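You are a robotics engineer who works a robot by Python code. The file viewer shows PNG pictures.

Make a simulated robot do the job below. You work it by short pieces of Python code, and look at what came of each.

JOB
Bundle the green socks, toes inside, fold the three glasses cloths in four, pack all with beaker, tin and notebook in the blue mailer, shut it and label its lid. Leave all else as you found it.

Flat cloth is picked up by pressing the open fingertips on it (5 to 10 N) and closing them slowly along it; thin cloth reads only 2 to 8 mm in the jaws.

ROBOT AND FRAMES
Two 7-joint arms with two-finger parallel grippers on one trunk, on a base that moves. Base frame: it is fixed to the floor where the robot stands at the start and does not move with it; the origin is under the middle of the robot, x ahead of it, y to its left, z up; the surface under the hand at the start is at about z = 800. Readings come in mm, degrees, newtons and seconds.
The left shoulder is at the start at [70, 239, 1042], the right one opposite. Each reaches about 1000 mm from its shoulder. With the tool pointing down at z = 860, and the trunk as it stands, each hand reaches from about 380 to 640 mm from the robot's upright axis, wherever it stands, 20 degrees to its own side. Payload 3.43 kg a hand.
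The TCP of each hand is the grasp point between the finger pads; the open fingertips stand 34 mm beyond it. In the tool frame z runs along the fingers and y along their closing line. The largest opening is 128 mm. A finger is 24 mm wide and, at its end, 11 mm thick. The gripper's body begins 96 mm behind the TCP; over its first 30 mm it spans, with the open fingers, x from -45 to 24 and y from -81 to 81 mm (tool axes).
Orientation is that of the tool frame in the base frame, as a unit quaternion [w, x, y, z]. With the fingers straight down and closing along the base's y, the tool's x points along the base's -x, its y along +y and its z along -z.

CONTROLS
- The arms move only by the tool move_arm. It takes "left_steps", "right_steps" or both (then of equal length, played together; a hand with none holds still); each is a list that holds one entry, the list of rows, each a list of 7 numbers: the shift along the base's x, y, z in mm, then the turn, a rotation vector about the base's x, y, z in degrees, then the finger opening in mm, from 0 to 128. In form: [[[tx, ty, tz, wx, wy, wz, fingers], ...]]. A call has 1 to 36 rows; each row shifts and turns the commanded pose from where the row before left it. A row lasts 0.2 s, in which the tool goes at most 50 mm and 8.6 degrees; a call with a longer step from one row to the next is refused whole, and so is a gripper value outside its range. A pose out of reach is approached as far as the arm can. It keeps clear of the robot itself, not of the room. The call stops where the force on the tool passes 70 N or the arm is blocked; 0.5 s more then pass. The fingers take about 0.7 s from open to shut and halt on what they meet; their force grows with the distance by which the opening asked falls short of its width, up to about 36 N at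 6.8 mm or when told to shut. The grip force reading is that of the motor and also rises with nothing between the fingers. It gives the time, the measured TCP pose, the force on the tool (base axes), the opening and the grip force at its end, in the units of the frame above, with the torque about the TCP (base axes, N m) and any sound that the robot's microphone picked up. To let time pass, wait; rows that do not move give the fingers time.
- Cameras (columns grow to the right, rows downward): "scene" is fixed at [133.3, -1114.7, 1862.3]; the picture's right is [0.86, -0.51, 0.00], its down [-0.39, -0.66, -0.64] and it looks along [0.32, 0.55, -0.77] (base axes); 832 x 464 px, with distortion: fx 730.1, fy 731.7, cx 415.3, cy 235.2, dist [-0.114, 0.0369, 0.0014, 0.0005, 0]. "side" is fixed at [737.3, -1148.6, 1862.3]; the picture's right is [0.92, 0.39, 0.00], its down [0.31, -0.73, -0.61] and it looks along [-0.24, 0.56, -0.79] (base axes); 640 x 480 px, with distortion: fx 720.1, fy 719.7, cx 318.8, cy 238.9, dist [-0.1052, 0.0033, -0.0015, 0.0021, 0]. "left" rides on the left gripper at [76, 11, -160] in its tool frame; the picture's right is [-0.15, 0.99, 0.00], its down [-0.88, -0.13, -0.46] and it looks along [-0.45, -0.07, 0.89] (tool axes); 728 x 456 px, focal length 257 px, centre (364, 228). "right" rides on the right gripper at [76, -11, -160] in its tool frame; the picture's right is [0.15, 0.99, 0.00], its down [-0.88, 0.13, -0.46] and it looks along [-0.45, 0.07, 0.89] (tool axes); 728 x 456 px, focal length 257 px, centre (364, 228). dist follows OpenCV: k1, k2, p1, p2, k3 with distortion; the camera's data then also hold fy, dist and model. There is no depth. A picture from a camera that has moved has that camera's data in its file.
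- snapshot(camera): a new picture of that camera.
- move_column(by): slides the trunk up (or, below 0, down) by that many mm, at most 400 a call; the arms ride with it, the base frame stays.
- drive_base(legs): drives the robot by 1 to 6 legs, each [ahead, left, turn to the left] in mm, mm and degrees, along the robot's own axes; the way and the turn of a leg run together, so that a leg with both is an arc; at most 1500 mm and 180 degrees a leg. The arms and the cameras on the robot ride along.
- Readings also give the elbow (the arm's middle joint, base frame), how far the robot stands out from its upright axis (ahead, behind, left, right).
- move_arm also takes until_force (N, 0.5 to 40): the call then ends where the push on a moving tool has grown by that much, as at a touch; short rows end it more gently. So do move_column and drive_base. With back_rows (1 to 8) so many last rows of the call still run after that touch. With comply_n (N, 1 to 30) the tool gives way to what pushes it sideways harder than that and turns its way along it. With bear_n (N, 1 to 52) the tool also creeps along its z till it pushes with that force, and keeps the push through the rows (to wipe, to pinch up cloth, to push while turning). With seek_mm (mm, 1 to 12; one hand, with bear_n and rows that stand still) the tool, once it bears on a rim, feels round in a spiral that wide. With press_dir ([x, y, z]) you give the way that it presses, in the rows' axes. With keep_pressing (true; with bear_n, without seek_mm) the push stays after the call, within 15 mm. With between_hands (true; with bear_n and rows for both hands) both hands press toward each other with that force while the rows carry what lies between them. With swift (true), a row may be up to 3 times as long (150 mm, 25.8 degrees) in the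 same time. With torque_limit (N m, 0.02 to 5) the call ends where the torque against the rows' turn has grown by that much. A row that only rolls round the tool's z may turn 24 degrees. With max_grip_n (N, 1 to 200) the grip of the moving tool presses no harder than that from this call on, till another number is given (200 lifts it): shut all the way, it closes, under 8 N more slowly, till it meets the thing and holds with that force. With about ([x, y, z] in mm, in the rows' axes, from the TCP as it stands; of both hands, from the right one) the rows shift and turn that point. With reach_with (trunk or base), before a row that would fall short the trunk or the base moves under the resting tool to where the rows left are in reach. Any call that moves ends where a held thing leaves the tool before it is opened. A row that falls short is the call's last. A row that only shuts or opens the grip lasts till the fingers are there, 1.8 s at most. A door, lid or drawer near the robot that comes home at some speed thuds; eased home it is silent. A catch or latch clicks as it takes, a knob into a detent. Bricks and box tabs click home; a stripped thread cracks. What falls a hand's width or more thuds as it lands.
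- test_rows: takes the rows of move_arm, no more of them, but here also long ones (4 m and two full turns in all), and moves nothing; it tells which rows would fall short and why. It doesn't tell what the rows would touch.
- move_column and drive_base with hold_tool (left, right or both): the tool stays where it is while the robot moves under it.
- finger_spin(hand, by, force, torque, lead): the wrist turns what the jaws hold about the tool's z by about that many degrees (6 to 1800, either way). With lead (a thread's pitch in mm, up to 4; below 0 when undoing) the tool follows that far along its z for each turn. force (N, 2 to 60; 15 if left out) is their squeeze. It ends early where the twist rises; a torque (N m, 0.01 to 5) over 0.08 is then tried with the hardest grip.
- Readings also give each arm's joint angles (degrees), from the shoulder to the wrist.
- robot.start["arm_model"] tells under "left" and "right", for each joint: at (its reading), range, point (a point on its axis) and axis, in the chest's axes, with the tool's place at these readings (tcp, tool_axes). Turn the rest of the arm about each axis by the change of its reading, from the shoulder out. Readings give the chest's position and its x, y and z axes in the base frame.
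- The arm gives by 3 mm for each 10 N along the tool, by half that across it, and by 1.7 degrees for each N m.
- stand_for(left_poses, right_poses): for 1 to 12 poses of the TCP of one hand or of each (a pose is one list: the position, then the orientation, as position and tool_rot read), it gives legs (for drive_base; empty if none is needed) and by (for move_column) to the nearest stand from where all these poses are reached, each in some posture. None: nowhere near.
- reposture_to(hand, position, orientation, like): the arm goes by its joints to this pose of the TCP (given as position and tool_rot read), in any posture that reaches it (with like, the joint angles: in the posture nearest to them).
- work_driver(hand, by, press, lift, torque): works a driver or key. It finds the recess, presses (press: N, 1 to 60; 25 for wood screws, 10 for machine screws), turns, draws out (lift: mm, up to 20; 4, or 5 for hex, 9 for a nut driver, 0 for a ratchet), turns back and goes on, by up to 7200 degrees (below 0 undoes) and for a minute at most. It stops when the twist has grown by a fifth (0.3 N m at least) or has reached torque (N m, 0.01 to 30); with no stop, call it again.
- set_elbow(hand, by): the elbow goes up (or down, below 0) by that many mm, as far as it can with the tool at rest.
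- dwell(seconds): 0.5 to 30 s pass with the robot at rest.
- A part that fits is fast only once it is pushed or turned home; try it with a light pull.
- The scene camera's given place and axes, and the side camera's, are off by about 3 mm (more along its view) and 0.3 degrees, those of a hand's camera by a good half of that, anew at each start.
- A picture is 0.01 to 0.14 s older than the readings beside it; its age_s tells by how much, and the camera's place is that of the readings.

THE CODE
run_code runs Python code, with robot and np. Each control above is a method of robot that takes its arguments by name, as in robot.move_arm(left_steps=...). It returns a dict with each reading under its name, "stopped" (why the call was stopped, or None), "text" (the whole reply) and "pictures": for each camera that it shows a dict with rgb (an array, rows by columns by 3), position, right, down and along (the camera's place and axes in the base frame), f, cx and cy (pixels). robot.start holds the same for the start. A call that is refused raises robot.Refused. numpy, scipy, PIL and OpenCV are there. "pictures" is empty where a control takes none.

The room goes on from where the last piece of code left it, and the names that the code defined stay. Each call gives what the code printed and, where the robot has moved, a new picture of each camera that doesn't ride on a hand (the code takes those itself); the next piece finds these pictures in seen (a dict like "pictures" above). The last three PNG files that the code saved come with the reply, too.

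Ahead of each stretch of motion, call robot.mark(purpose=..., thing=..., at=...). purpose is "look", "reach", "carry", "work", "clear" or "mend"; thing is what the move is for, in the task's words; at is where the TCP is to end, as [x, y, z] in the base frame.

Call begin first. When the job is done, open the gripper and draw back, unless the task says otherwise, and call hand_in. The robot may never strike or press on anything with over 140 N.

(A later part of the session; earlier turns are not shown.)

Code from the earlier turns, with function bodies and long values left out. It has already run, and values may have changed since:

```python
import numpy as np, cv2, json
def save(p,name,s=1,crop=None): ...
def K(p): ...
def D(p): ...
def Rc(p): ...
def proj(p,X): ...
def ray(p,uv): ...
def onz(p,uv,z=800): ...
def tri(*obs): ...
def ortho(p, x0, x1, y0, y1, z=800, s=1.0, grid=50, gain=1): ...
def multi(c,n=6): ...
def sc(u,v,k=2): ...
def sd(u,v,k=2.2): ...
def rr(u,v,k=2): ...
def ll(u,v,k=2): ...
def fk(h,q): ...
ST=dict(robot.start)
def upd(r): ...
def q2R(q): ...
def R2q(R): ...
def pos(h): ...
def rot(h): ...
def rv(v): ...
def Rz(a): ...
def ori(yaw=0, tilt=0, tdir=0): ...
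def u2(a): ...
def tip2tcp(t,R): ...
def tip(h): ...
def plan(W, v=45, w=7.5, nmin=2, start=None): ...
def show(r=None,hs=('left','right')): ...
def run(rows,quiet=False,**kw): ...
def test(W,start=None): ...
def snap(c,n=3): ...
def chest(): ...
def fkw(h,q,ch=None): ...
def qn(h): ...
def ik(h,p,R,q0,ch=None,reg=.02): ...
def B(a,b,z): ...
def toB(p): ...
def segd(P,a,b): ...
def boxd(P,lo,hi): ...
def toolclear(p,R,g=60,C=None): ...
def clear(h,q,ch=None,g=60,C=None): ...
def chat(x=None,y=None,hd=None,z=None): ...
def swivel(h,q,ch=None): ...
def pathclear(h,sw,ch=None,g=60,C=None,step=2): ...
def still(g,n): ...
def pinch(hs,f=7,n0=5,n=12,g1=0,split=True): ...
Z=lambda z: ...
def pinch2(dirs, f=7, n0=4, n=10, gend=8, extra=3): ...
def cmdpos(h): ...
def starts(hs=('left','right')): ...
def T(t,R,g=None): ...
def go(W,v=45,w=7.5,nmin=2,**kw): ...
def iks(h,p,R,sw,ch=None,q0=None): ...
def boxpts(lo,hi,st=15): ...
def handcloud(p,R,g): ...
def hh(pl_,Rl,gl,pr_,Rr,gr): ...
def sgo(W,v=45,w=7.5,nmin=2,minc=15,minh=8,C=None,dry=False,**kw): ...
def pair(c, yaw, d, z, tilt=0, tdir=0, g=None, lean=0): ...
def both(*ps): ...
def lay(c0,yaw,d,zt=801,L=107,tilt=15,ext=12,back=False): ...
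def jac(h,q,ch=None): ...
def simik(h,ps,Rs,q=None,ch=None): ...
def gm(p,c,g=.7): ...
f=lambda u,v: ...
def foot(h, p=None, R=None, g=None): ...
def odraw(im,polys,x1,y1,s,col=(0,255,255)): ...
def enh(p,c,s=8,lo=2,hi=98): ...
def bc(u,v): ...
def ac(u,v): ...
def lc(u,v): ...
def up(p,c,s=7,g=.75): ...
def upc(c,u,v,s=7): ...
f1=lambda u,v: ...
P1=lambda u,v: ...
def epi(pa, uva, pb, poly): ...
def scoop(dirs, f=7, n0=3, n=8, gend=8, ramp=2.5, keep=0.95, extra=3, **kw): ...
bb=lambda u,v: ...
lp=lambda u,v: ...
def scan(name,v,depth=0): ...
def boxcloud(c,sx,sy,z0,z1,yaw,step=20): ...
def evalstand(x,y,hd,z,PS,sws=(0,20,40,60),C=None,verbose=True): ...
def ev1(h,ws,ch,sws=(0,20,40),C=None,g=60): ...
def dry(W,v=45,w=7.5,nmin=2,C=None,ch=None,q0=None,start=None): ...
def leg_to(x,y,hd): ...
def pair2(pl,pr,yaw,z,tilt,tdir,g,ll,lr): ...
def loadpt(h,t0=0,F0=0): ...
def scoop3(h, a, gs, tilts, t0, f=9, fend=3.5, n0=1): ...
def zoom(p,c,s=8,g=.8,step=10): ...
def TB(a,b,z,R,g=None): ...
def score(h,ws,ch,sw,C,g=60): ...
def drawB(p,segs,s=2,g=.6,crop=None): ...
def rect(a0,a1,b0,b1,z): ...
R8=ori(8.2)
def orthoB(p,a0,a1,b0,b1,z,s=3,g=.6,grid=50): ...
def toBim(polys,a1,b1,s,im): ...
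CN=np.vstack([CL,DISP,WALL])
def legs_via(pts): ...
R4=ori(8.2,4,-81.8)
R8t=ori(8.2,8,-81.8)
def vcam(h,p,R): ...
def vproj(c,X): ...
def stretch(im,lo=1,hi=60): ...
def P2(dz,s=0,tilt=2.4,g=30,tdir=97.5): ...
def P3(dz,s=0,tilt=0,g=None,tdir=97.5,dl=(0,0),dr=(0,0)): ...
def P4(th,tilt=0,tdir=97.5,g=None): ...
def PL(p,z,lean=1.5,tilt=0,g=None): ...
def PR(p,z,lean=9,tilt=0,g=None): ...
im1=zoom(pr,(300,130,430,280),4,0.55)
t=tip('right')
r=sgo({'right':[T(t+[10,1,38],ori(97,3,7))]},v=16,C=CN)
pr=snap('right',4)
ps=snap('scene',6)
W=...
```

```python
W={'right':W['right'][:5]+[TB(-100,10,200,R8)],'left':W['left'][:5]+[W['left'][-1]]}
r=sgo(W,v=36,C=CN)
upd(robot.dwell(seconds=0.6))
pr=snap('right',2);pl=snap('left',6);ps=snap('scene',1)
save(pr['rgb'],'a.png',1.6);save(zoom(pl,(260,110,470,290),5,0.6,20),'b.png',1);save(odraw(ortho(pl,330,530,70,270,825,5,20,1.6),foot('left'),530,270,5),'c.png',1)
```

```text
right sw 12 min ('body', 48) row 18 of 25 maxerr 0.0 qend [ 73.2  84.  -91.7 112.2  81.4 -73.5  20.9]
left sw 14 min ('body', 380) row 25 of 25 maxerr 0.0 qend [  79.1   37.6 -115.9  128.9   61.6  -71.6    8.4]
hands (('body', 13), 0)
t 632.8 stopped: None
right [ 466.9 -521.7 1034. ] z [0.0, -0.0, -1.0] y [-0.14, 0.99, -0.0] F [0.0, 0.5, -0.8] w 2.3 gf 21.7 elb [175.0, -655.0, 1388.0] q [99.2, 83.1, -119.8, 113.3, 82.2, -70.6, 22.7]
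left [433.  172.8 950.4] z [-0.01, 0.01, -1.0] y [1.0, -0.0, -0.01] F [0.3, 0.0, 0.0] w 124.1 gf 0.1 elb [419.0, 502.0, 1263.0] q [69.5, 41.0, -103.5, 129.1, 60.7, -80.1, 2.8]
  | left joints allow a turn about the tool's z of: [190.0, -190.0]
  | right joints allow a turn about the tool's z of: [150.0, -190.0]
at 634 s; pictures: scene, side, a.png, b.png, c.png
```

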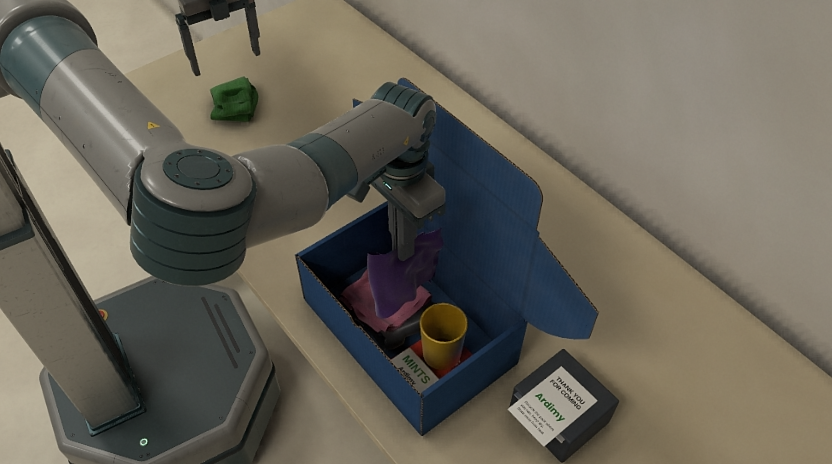

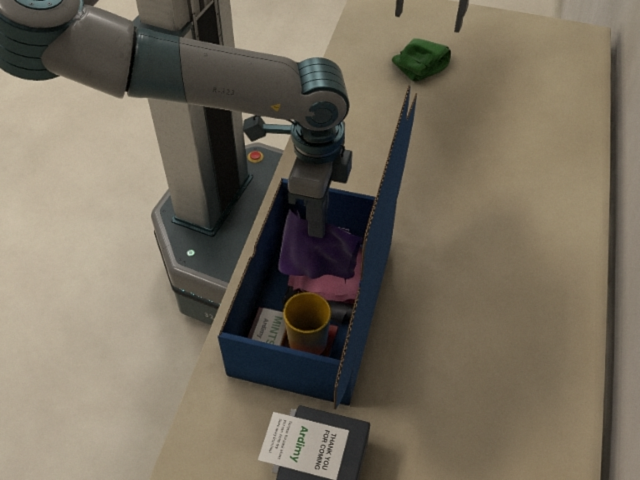

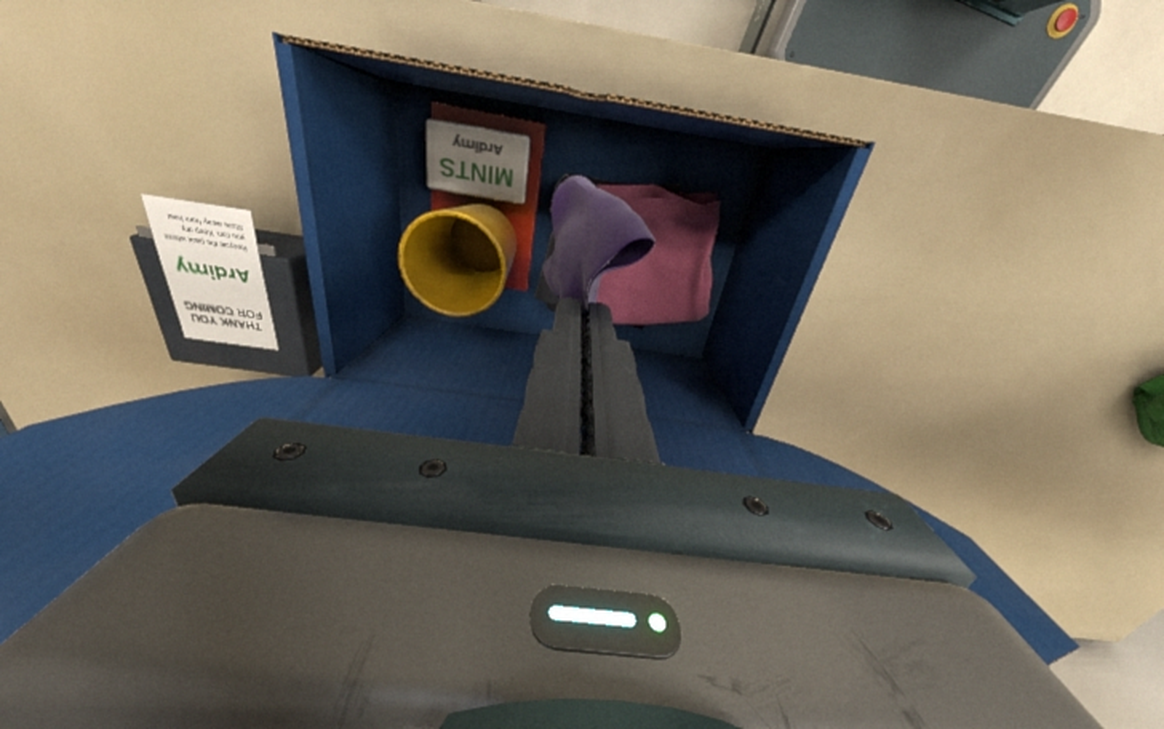

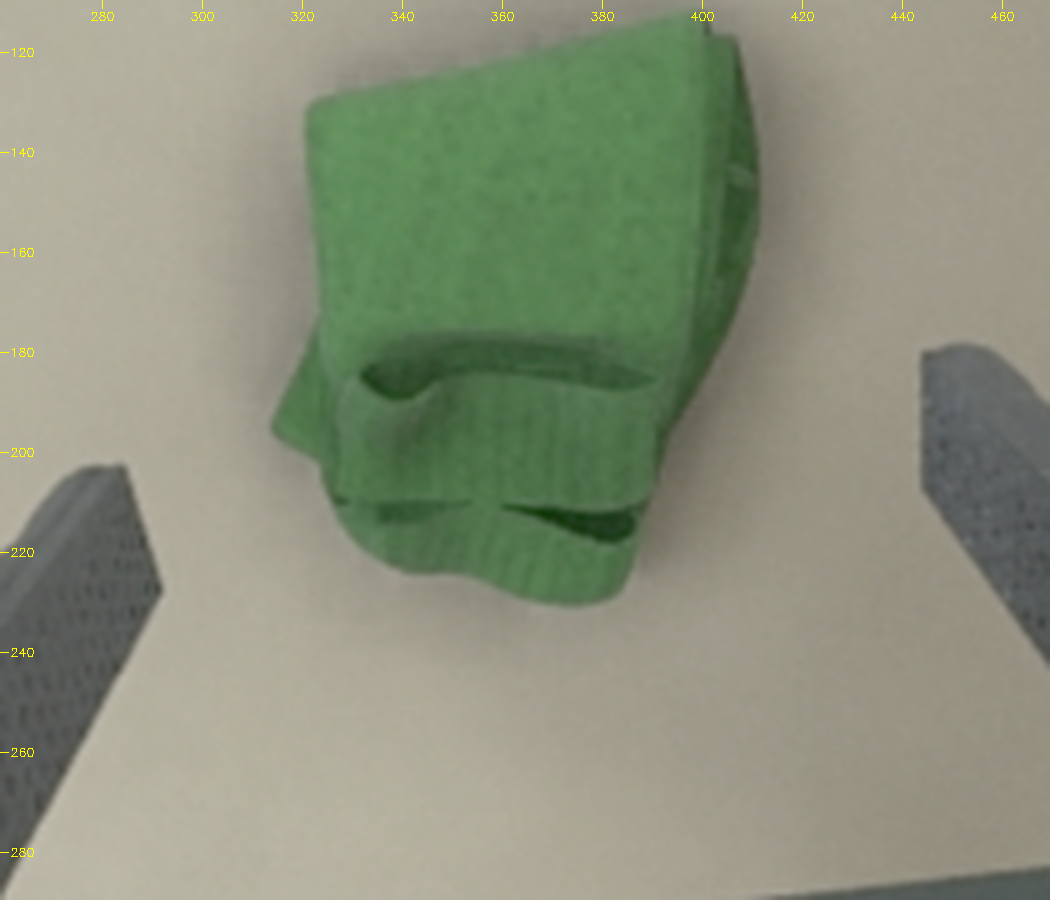

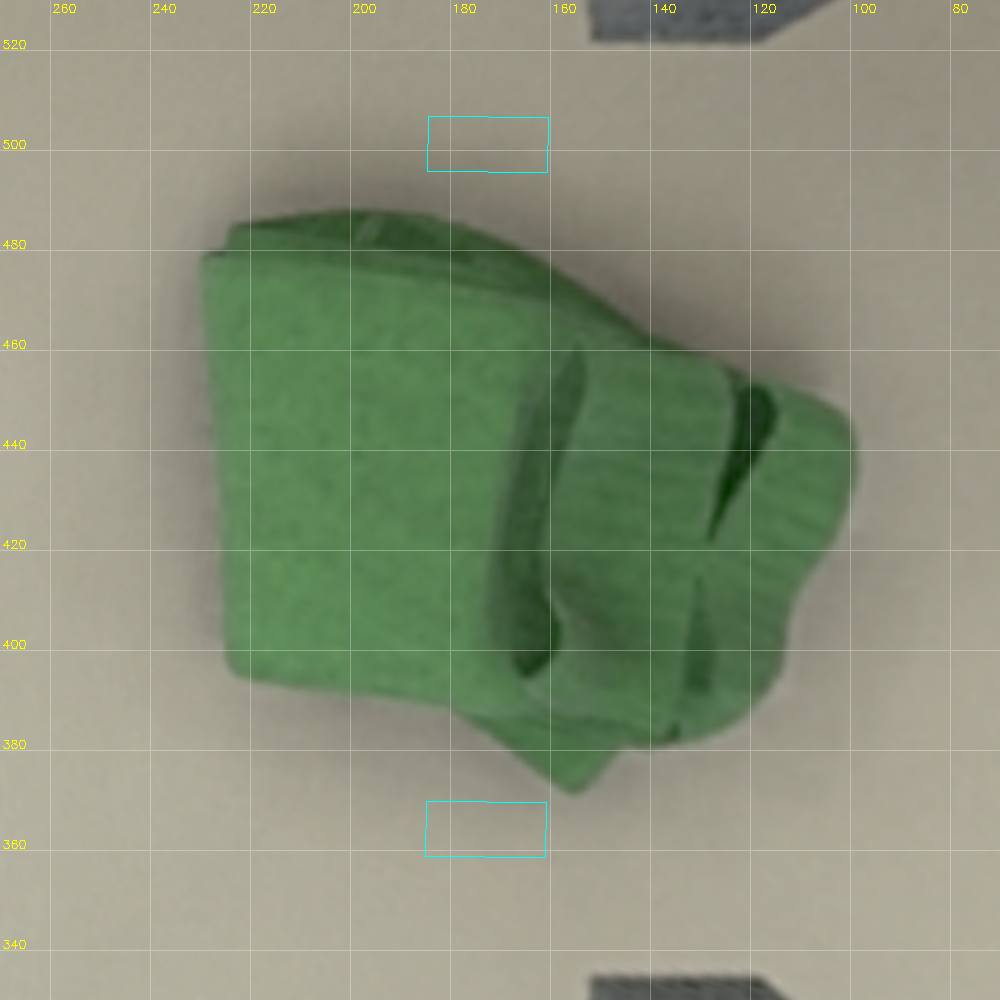

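```python
W={'right':[TB(-100,6,142,R8),TB(-100,20,116,R8),TB(-100,62,68,R4),TB(-100,108,26,R8t)]}
r=sgo(W,v=24,C=CN,minc=3)
pr=snap('right',3)
save(gm(pr,(100,0,620,300),0.6),'c.png',2)
```

```text
right sw 15 min ('body', 22) row 11 of 11 maxerr 0.0 qend [ 49.7  65.7 -90.  112.3  52.4 -69.5  48.1]
hands (('body', 436), 11)
t 636.4 stopped: None
right [ 451.8 -420.4  860.3] z [0.02, -0.13, -0.99] y [-0.14, 0.98, -0.13] F [0.0, -0.3, -0.2] w 2.3 gf 21.4 elb [306.1, -601.0, 1320.0] q [76.3, 62.4, -124.9, 113.2, 55.0, -57.7, 58.4]
  | right joints allow a turn about the tool's z of: [120.0, -240.0]
at 636 s; pictures: scene, side, c.png
```

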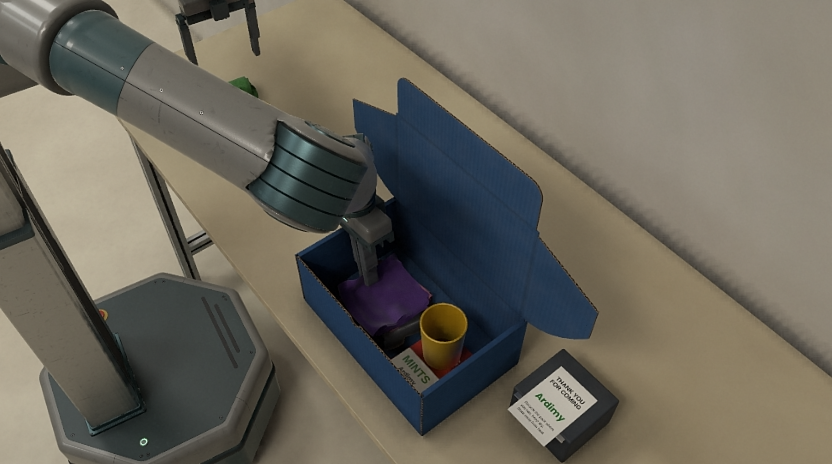

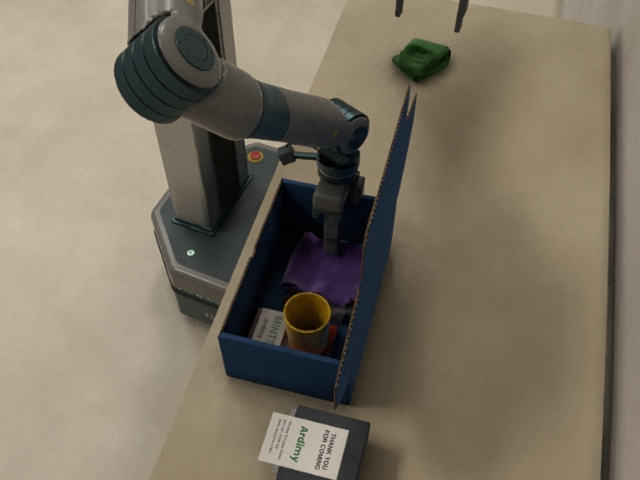

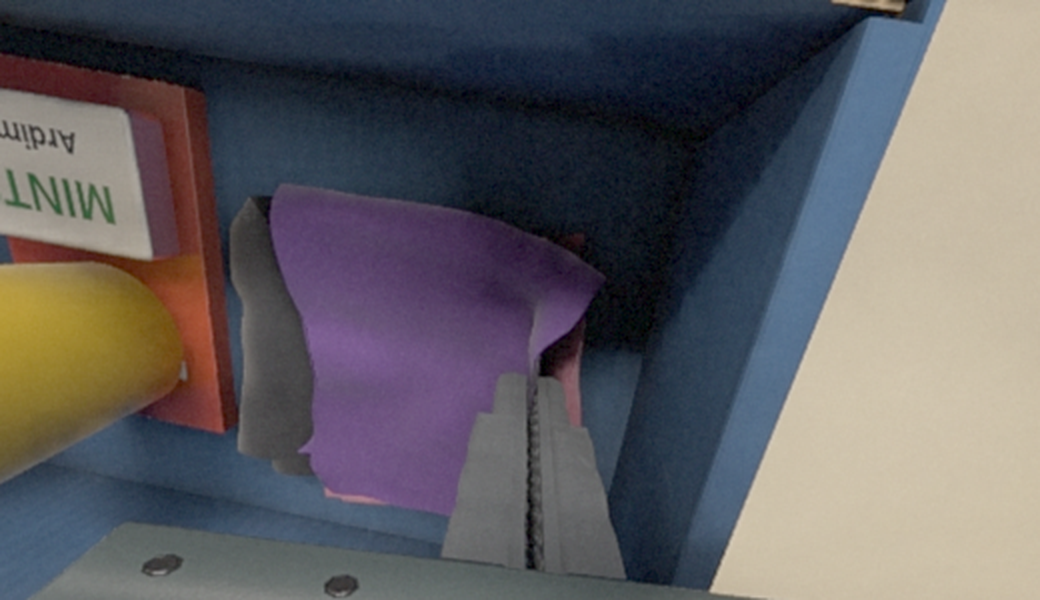

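```python
robot.mark(purpose='clear',thing='purple glasses cloth',at=list(map(float,B(-115,105,230))))
r=run(plan({'right':[TB(-100,116,28,ori(8.2,5,-81.8),20)]},v=5,w=2,nmin=3,start=starts()),quiet=True)
robot.mark(purpose='reach',thing='green socks',at=[438,187,838])
W={'right':[TB(-100,119,65,R8,20),TB(-112,100,200,R8,20)],'left':[((435,178,925),ori(-94),126),T((438,187,850),ori(-99),126)]}
dry(W,C=CN,v=35);r=sgo(W,v=35,C=CN,minc=3)
pr=snap('right',3);pl=snap('left',6)
save(orthoB(pr,-215,10,-170,170,22,3,0.6),'a.png',1)
save(odraw(ortho(pl,330,530,70,270,812,5,20,1.6),foot('left'),530,270,5),'c.png',1)
```

```text
right N 6 min (('fing', 9), 0) sw 31->15 qend [  96.   79. -119.  126.   78.  -71.   40.] margin [ 74.  68.  22.  18.  86.  44. 116.]
left N 6 min (('body', 382), 0) sw 4->7 qend [  65.   41. -108.  122.   55.  -73.   -9.] margin [100.  64.  39.  15. 103.  35. 163.]
right sw 31 min ('fing', 10) row 0 of 6 maxerr 0.1 qend [ 119.1   73.9 -147.   125.1   79.3  -62.    41.4]
left sw 4 min ('body', 380) row 0 of 6 maxerr 0.0 qend [  61.8   41.7 -103.4  121.7   54.1  -75.7  -11.4]
hands (('body', 437), 0)
t 639.0 stopped: None
right [ 442.  -435.6 1033.5] z [0.0, -0.0, -1.0] y [-0.14, 0.99, -0.0] F [0.1, 0.4, -0.8] w 19.7 gf 0.1 elb [202.0, -648.0, 1387.0] q [95.6, 79.3, -118.1, 125.9, 76.8, -71.1, 40.1]
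left [438.6 186.2 883.9] z [-0.0, -0.0, -1.0] y [0.99, -0.15, -0.0] F [-0.8, 0.1, -0.2] w 124.1 gf 0.1 elb [406.0, 504.0, 1237.0] q [64.9, 41.2, -107.7, 121.9, 54.3, -73.0, -9.2]
  | left joints allow a turn about the tool's z of: [180.0, -220.0]
  | right joints allow a turn about the tool's z of: [130.0, -210.0]
at 639 s; pictures: scene, side, a.png, c.png
```

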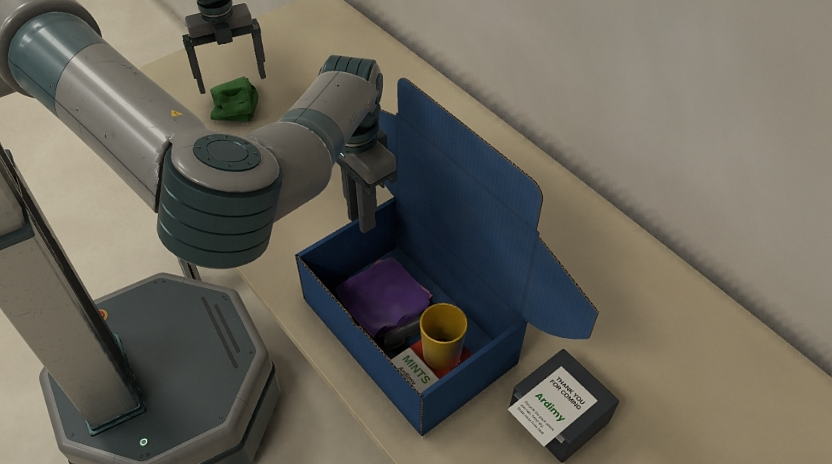

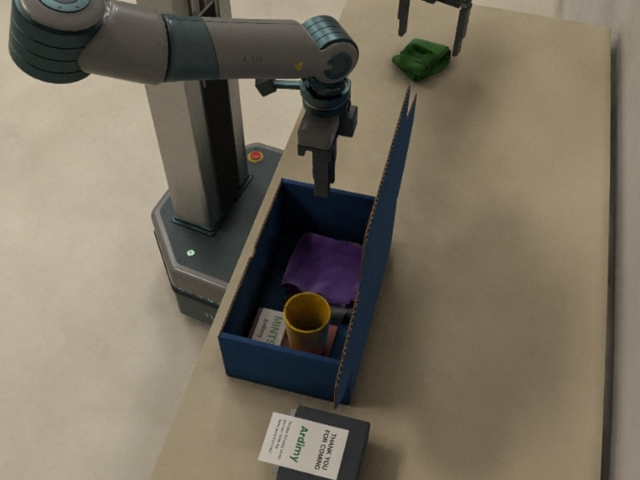

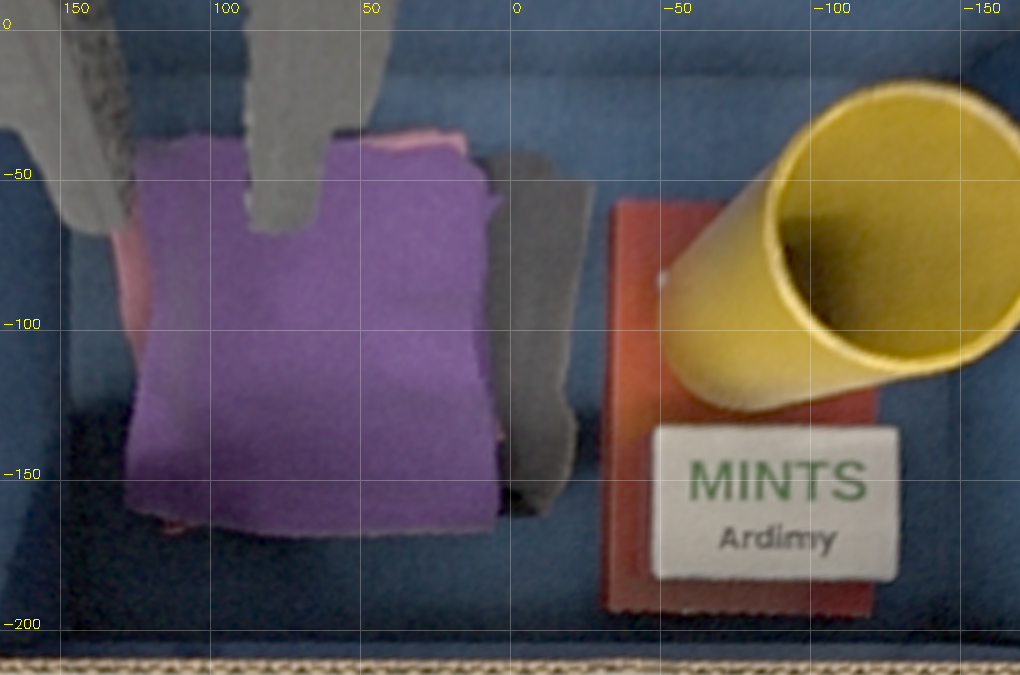

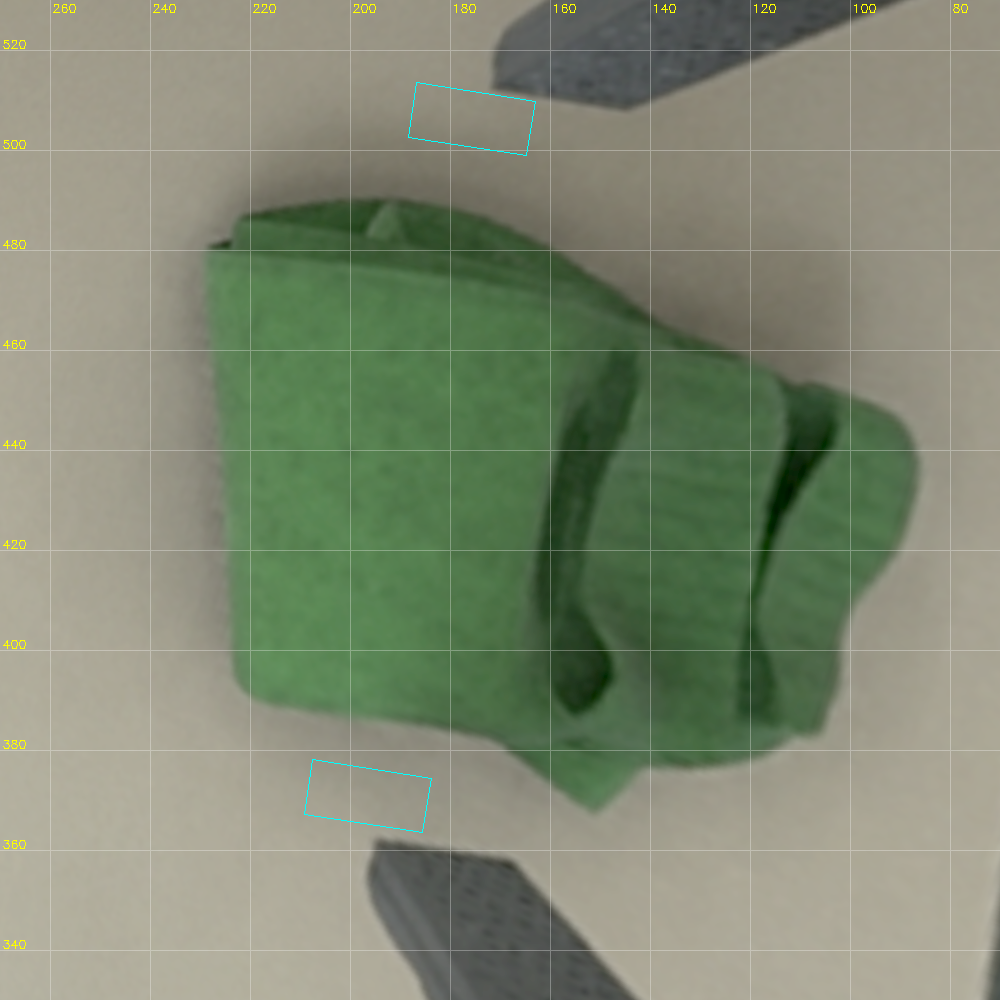

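```python
r=sgo({'left':[T((437,184,803),ori(-99),126)]},v=16,C=CN,quiet=True)
r=run({'left':[[0,0,0,0,0,0,g] for g in (116,106,96,88,80,72,66,60,60)]},max_grip_n=10)
pl=snap('left',4);ps=snap('scene',6);pd=snap('side',6)
save(zoom(pl,(250,90,480,300),4.5,0.6,20),'a.png',1);save(np.hstack([zoom(ps,(190,50,280,135),6,0.55),zoom(pd,(380,10,470,95),6,0.55)]),'b.png',1)
```

```text
left sw 7 min ('body', 380) row 4 of 4 maxerr 0.0 qend [  60.5   39.1 -108.5  115.8   50.9  -69.8  -10.8]
hands (('body', 482), 0)
t 649.8 stopped: None
left [436.8 184.7 836.8] z [0.0, 0.0, -1.0] y [0.99, -0.16, 0.0] F [-0.2, -0.7, 0.7] w 59.4 gf 0.4 elb [403.0, 492.0, 1214.0] q [61.5, 39.2, -109.9, 116.5, 50.4, -69.1, -10.0]
  | left_mean force: [-0.06, -0.33, 0.05]
  | right_mean force: [0.27, 0.47, -0.86]
  | left joints allow a turn about the tool's z of: [180.0, -270.0]
at 651 s; pictures: scene, side, a.png, b.png
```

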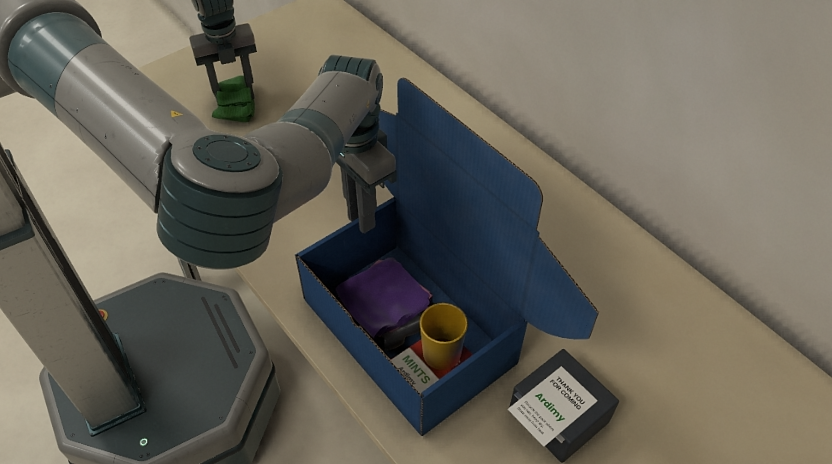

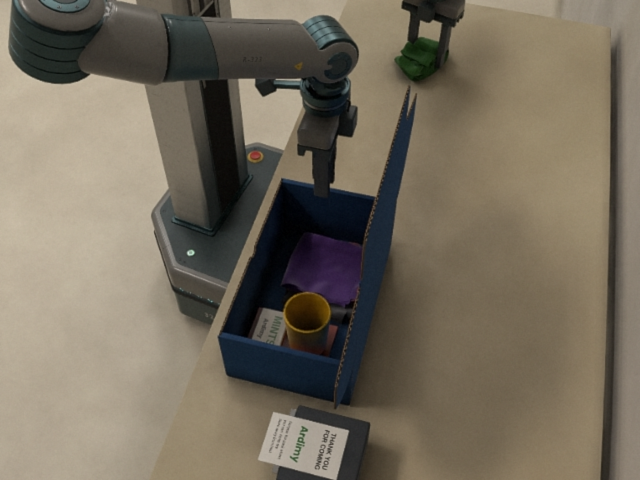

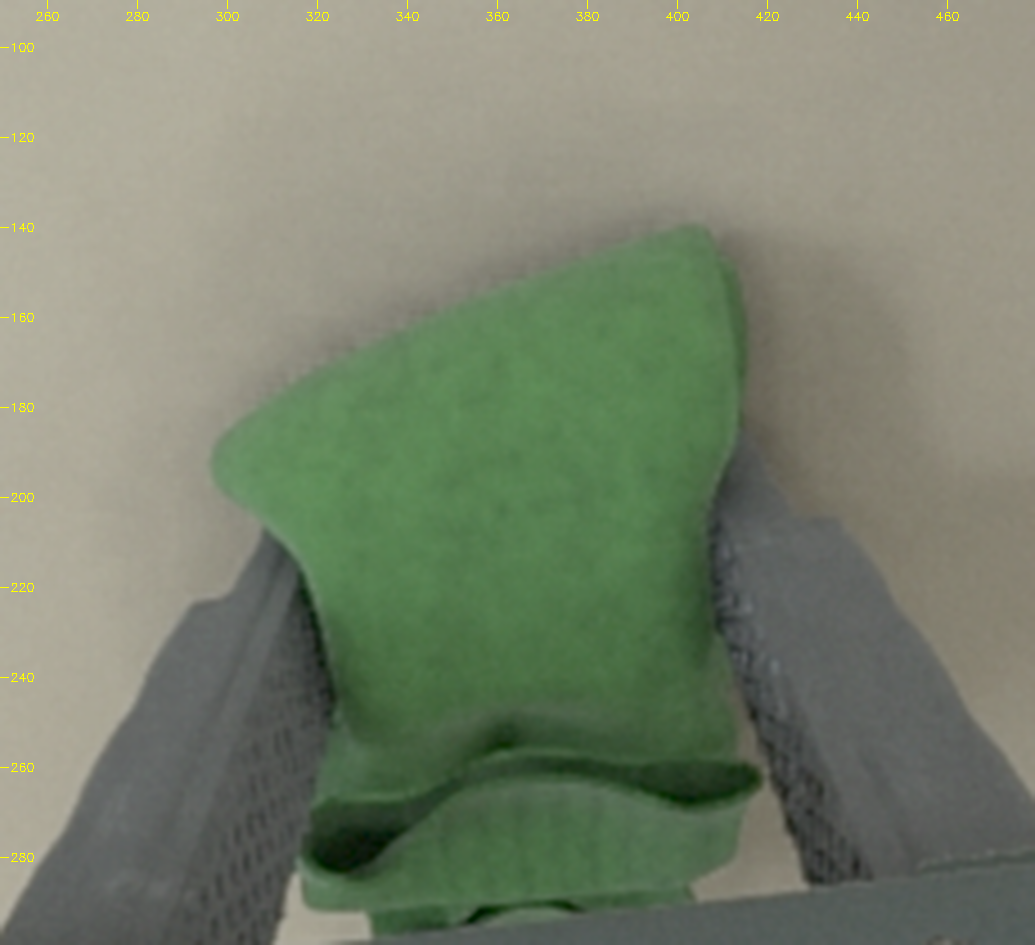

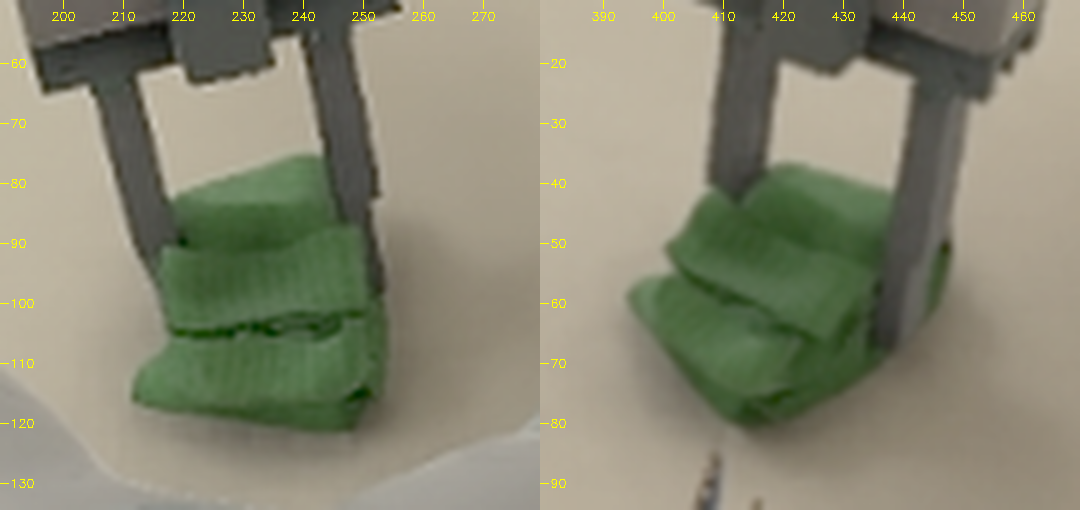

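```python
r=run({'left':[[0,0,0,0,0,0,38]]},max_grip_n=10)
pl=snap('left',4);ps=snap('scene',6);pd=snap('side',6)
save(zoom(pl,(250,90,480,300),4.5,0.6,20),'a.png',1);save(np.hstack([zoom(ps,(190,50,280,135),6,0.55),zoom(pd,(380,10,470,95),6,0.55)]),'b.png',1)
```

```text
t 653.0 stopped: None
left [436.3 184.5 837.1] z [0.0, 0.0, -1.0] y [0.99, -0.16, 0.0] F [-0.6, 0.0, 1.5] w 37.8 gf 1.7 elb [403.0, 492.0, 1213.0] q [61.5, 39.2, -109.8, 116.6, 50.4, -69.3, -9.9]
  | left_mean force: [-0.33, -0.41, 0.66]
  | right_mean force: [0.22, 0.51, -0.81]
  | left joints allow a turn about the tool's z of: [180.0, -270.0]
at 653 s; pictures: scene, side, a.png, b.png
```

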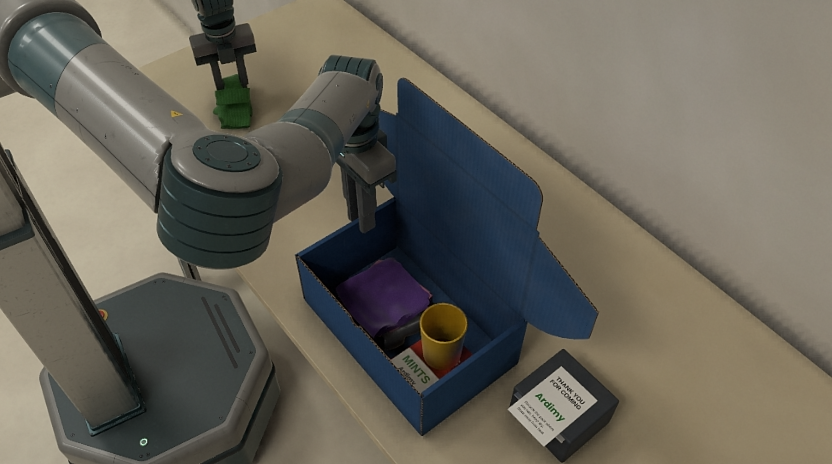

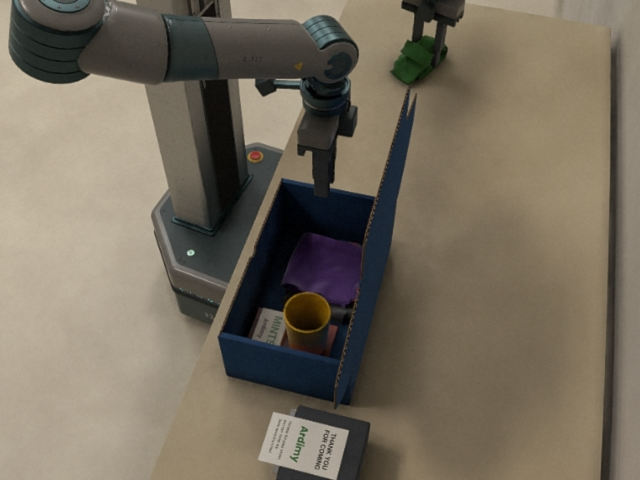

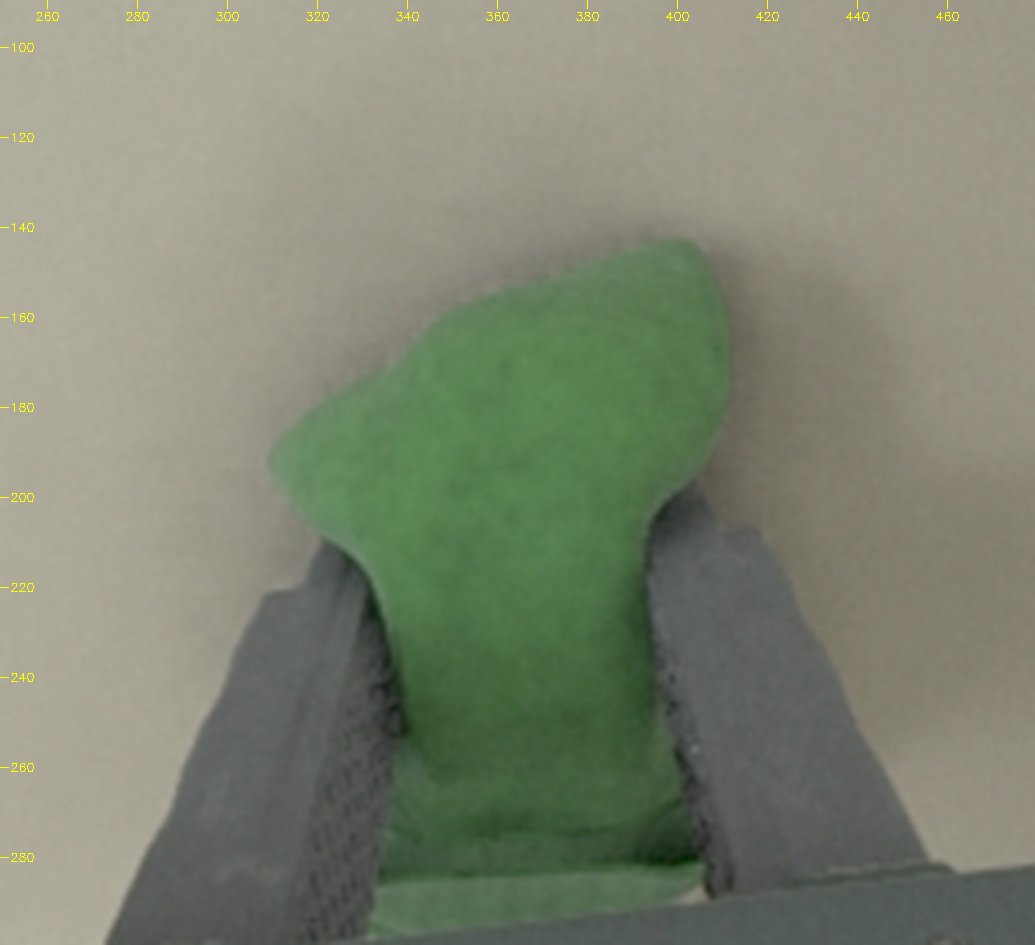

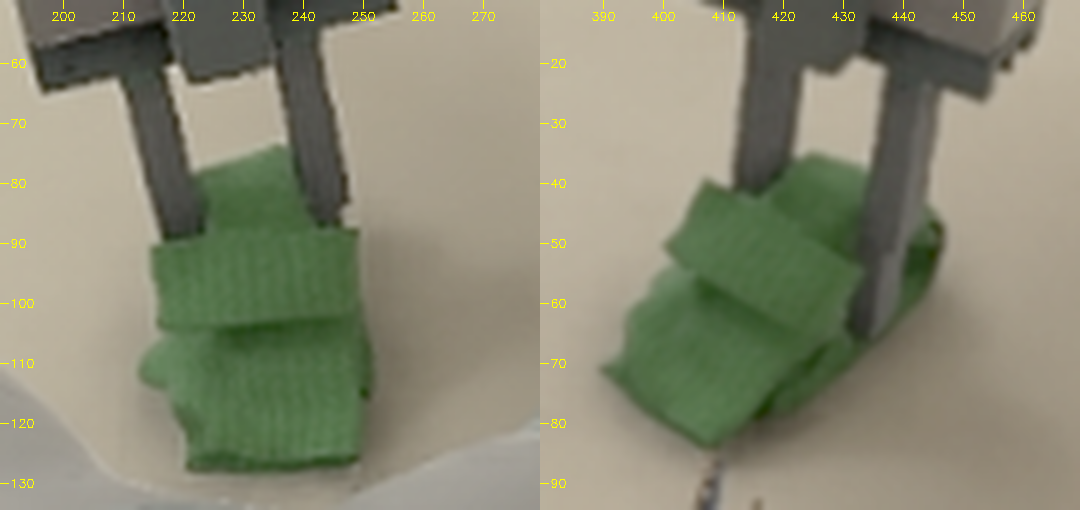

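```python
robot.mark(purpose='carry',thing='green socks',at=list(map(float,B(-100,60,80))))
t=tip('left')
r=sgo({'left':[T(t+[0,0,4],ori(-99),33),T(t+[6,-2,50],ori(-98),33)]},v=14,C=CN)
pl=snap('left',4);ps=snap('scene',6);pd=snap('side',6)
save(zoom(pl,(250,90,480,300),4.5,0.6,20),'a.png',1);save(np.hstack([zoom(ps,(185,35,280,135),6,0.55),zoom(pd,(380,0,475,100),6,0.55)]),'b.png',1)
```

```text
left sw 8 min ('body', 380) row 0 of 5 maxerr 0.0 qend [  66.8   40.  -109.2  121.1   55.6  -72.2   -7.9]
hands (('body', 479), 5)
t 654.4 stopped: None
left [442.8 182.7 886.9] z [0.0, -0.0, -1.0] y [0.99, -0.14, 0.0] F [-0.6, 0.4, -1.0] w 32.8 gf 2.1 elb [409.0, 501.0, 1239.0] q [65.4, 40.8, -107.4, 121.7, 54.9, -73.2, -8.4]
  | left joints allow a turn about the tool's z of: [180.0, -220.0]
at 655 s; pictures: scene, side, a.png, b.png
```

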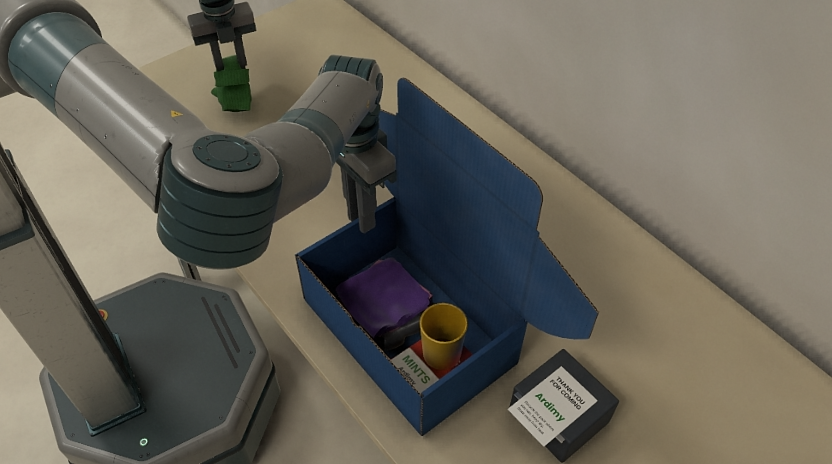

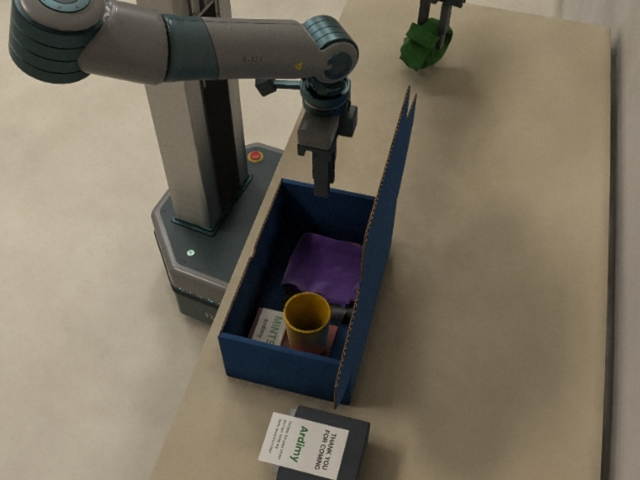

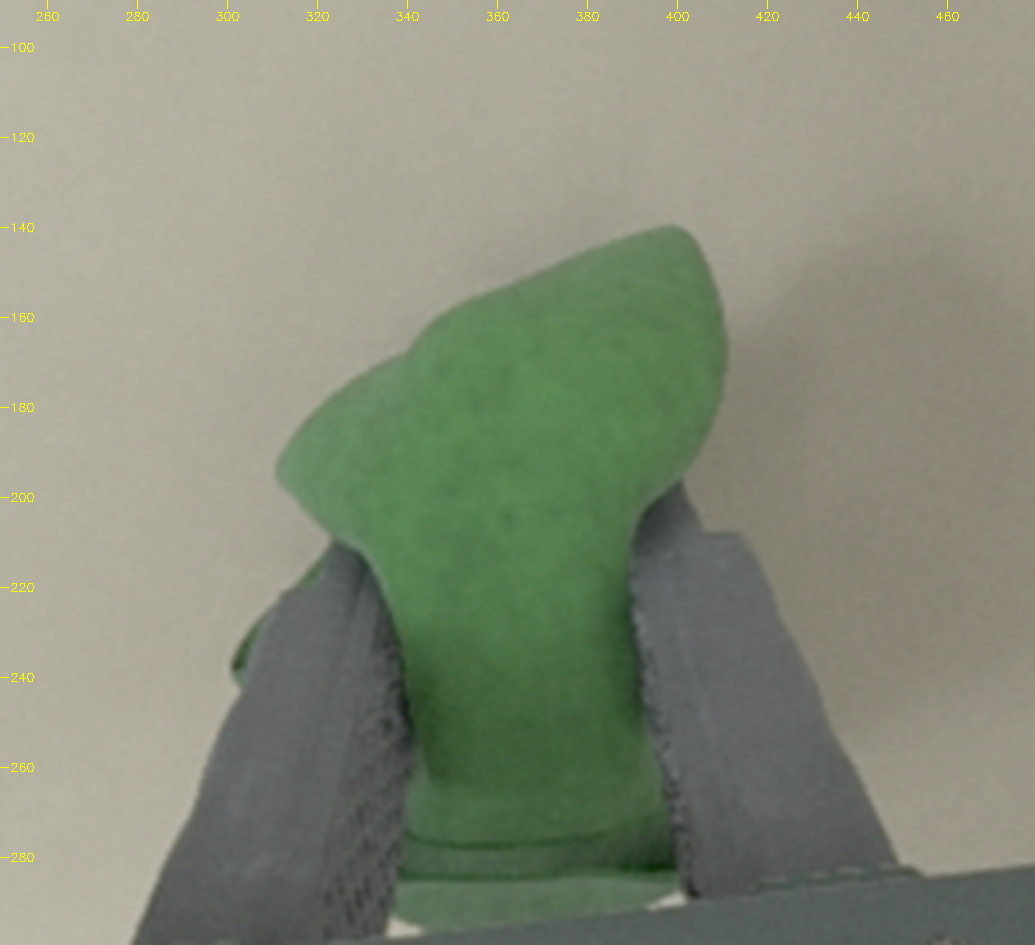

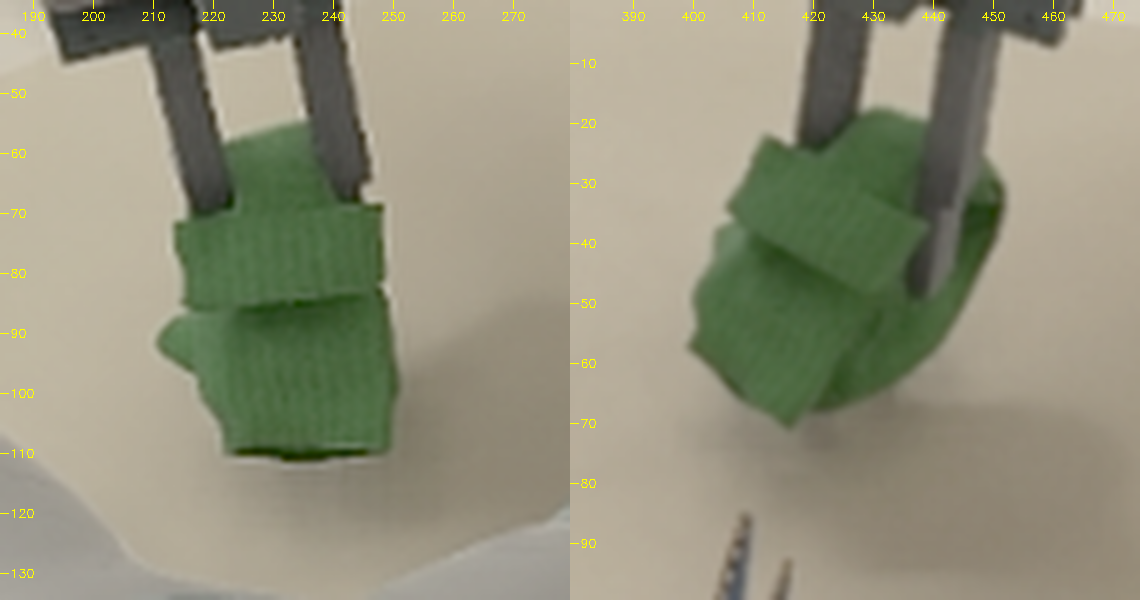

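```python
pd=snap('side',16);ps=snap('scene',12);pr=snap('right',6)
save(zoom(pd,(385,5,470,90),12,0.45),'a.png',1);save(zoom(ps,(195,45,275,125),12,0.45),'b.png',1);save(zoom(pr,(640,190,728,300),8,0.55),'c.png',1)
print(proj(pd,[[459,180,853],[470,180,853],[480,180,802],[480,180,830],[450,130,802],[450,130,830]]).round(0).tolist())
print(ST['left_gripper_width'],ST['left_grasp_force'])
```

```text
[[436.0, 47.0], [441.0, 48.0], [442.0, 67.0], [444.0, 57.0], [423.0, 77.0], [424.0, 67.0]]
32.8 2.1
at 655 s; pictures: a.png, b.png, c.png
```

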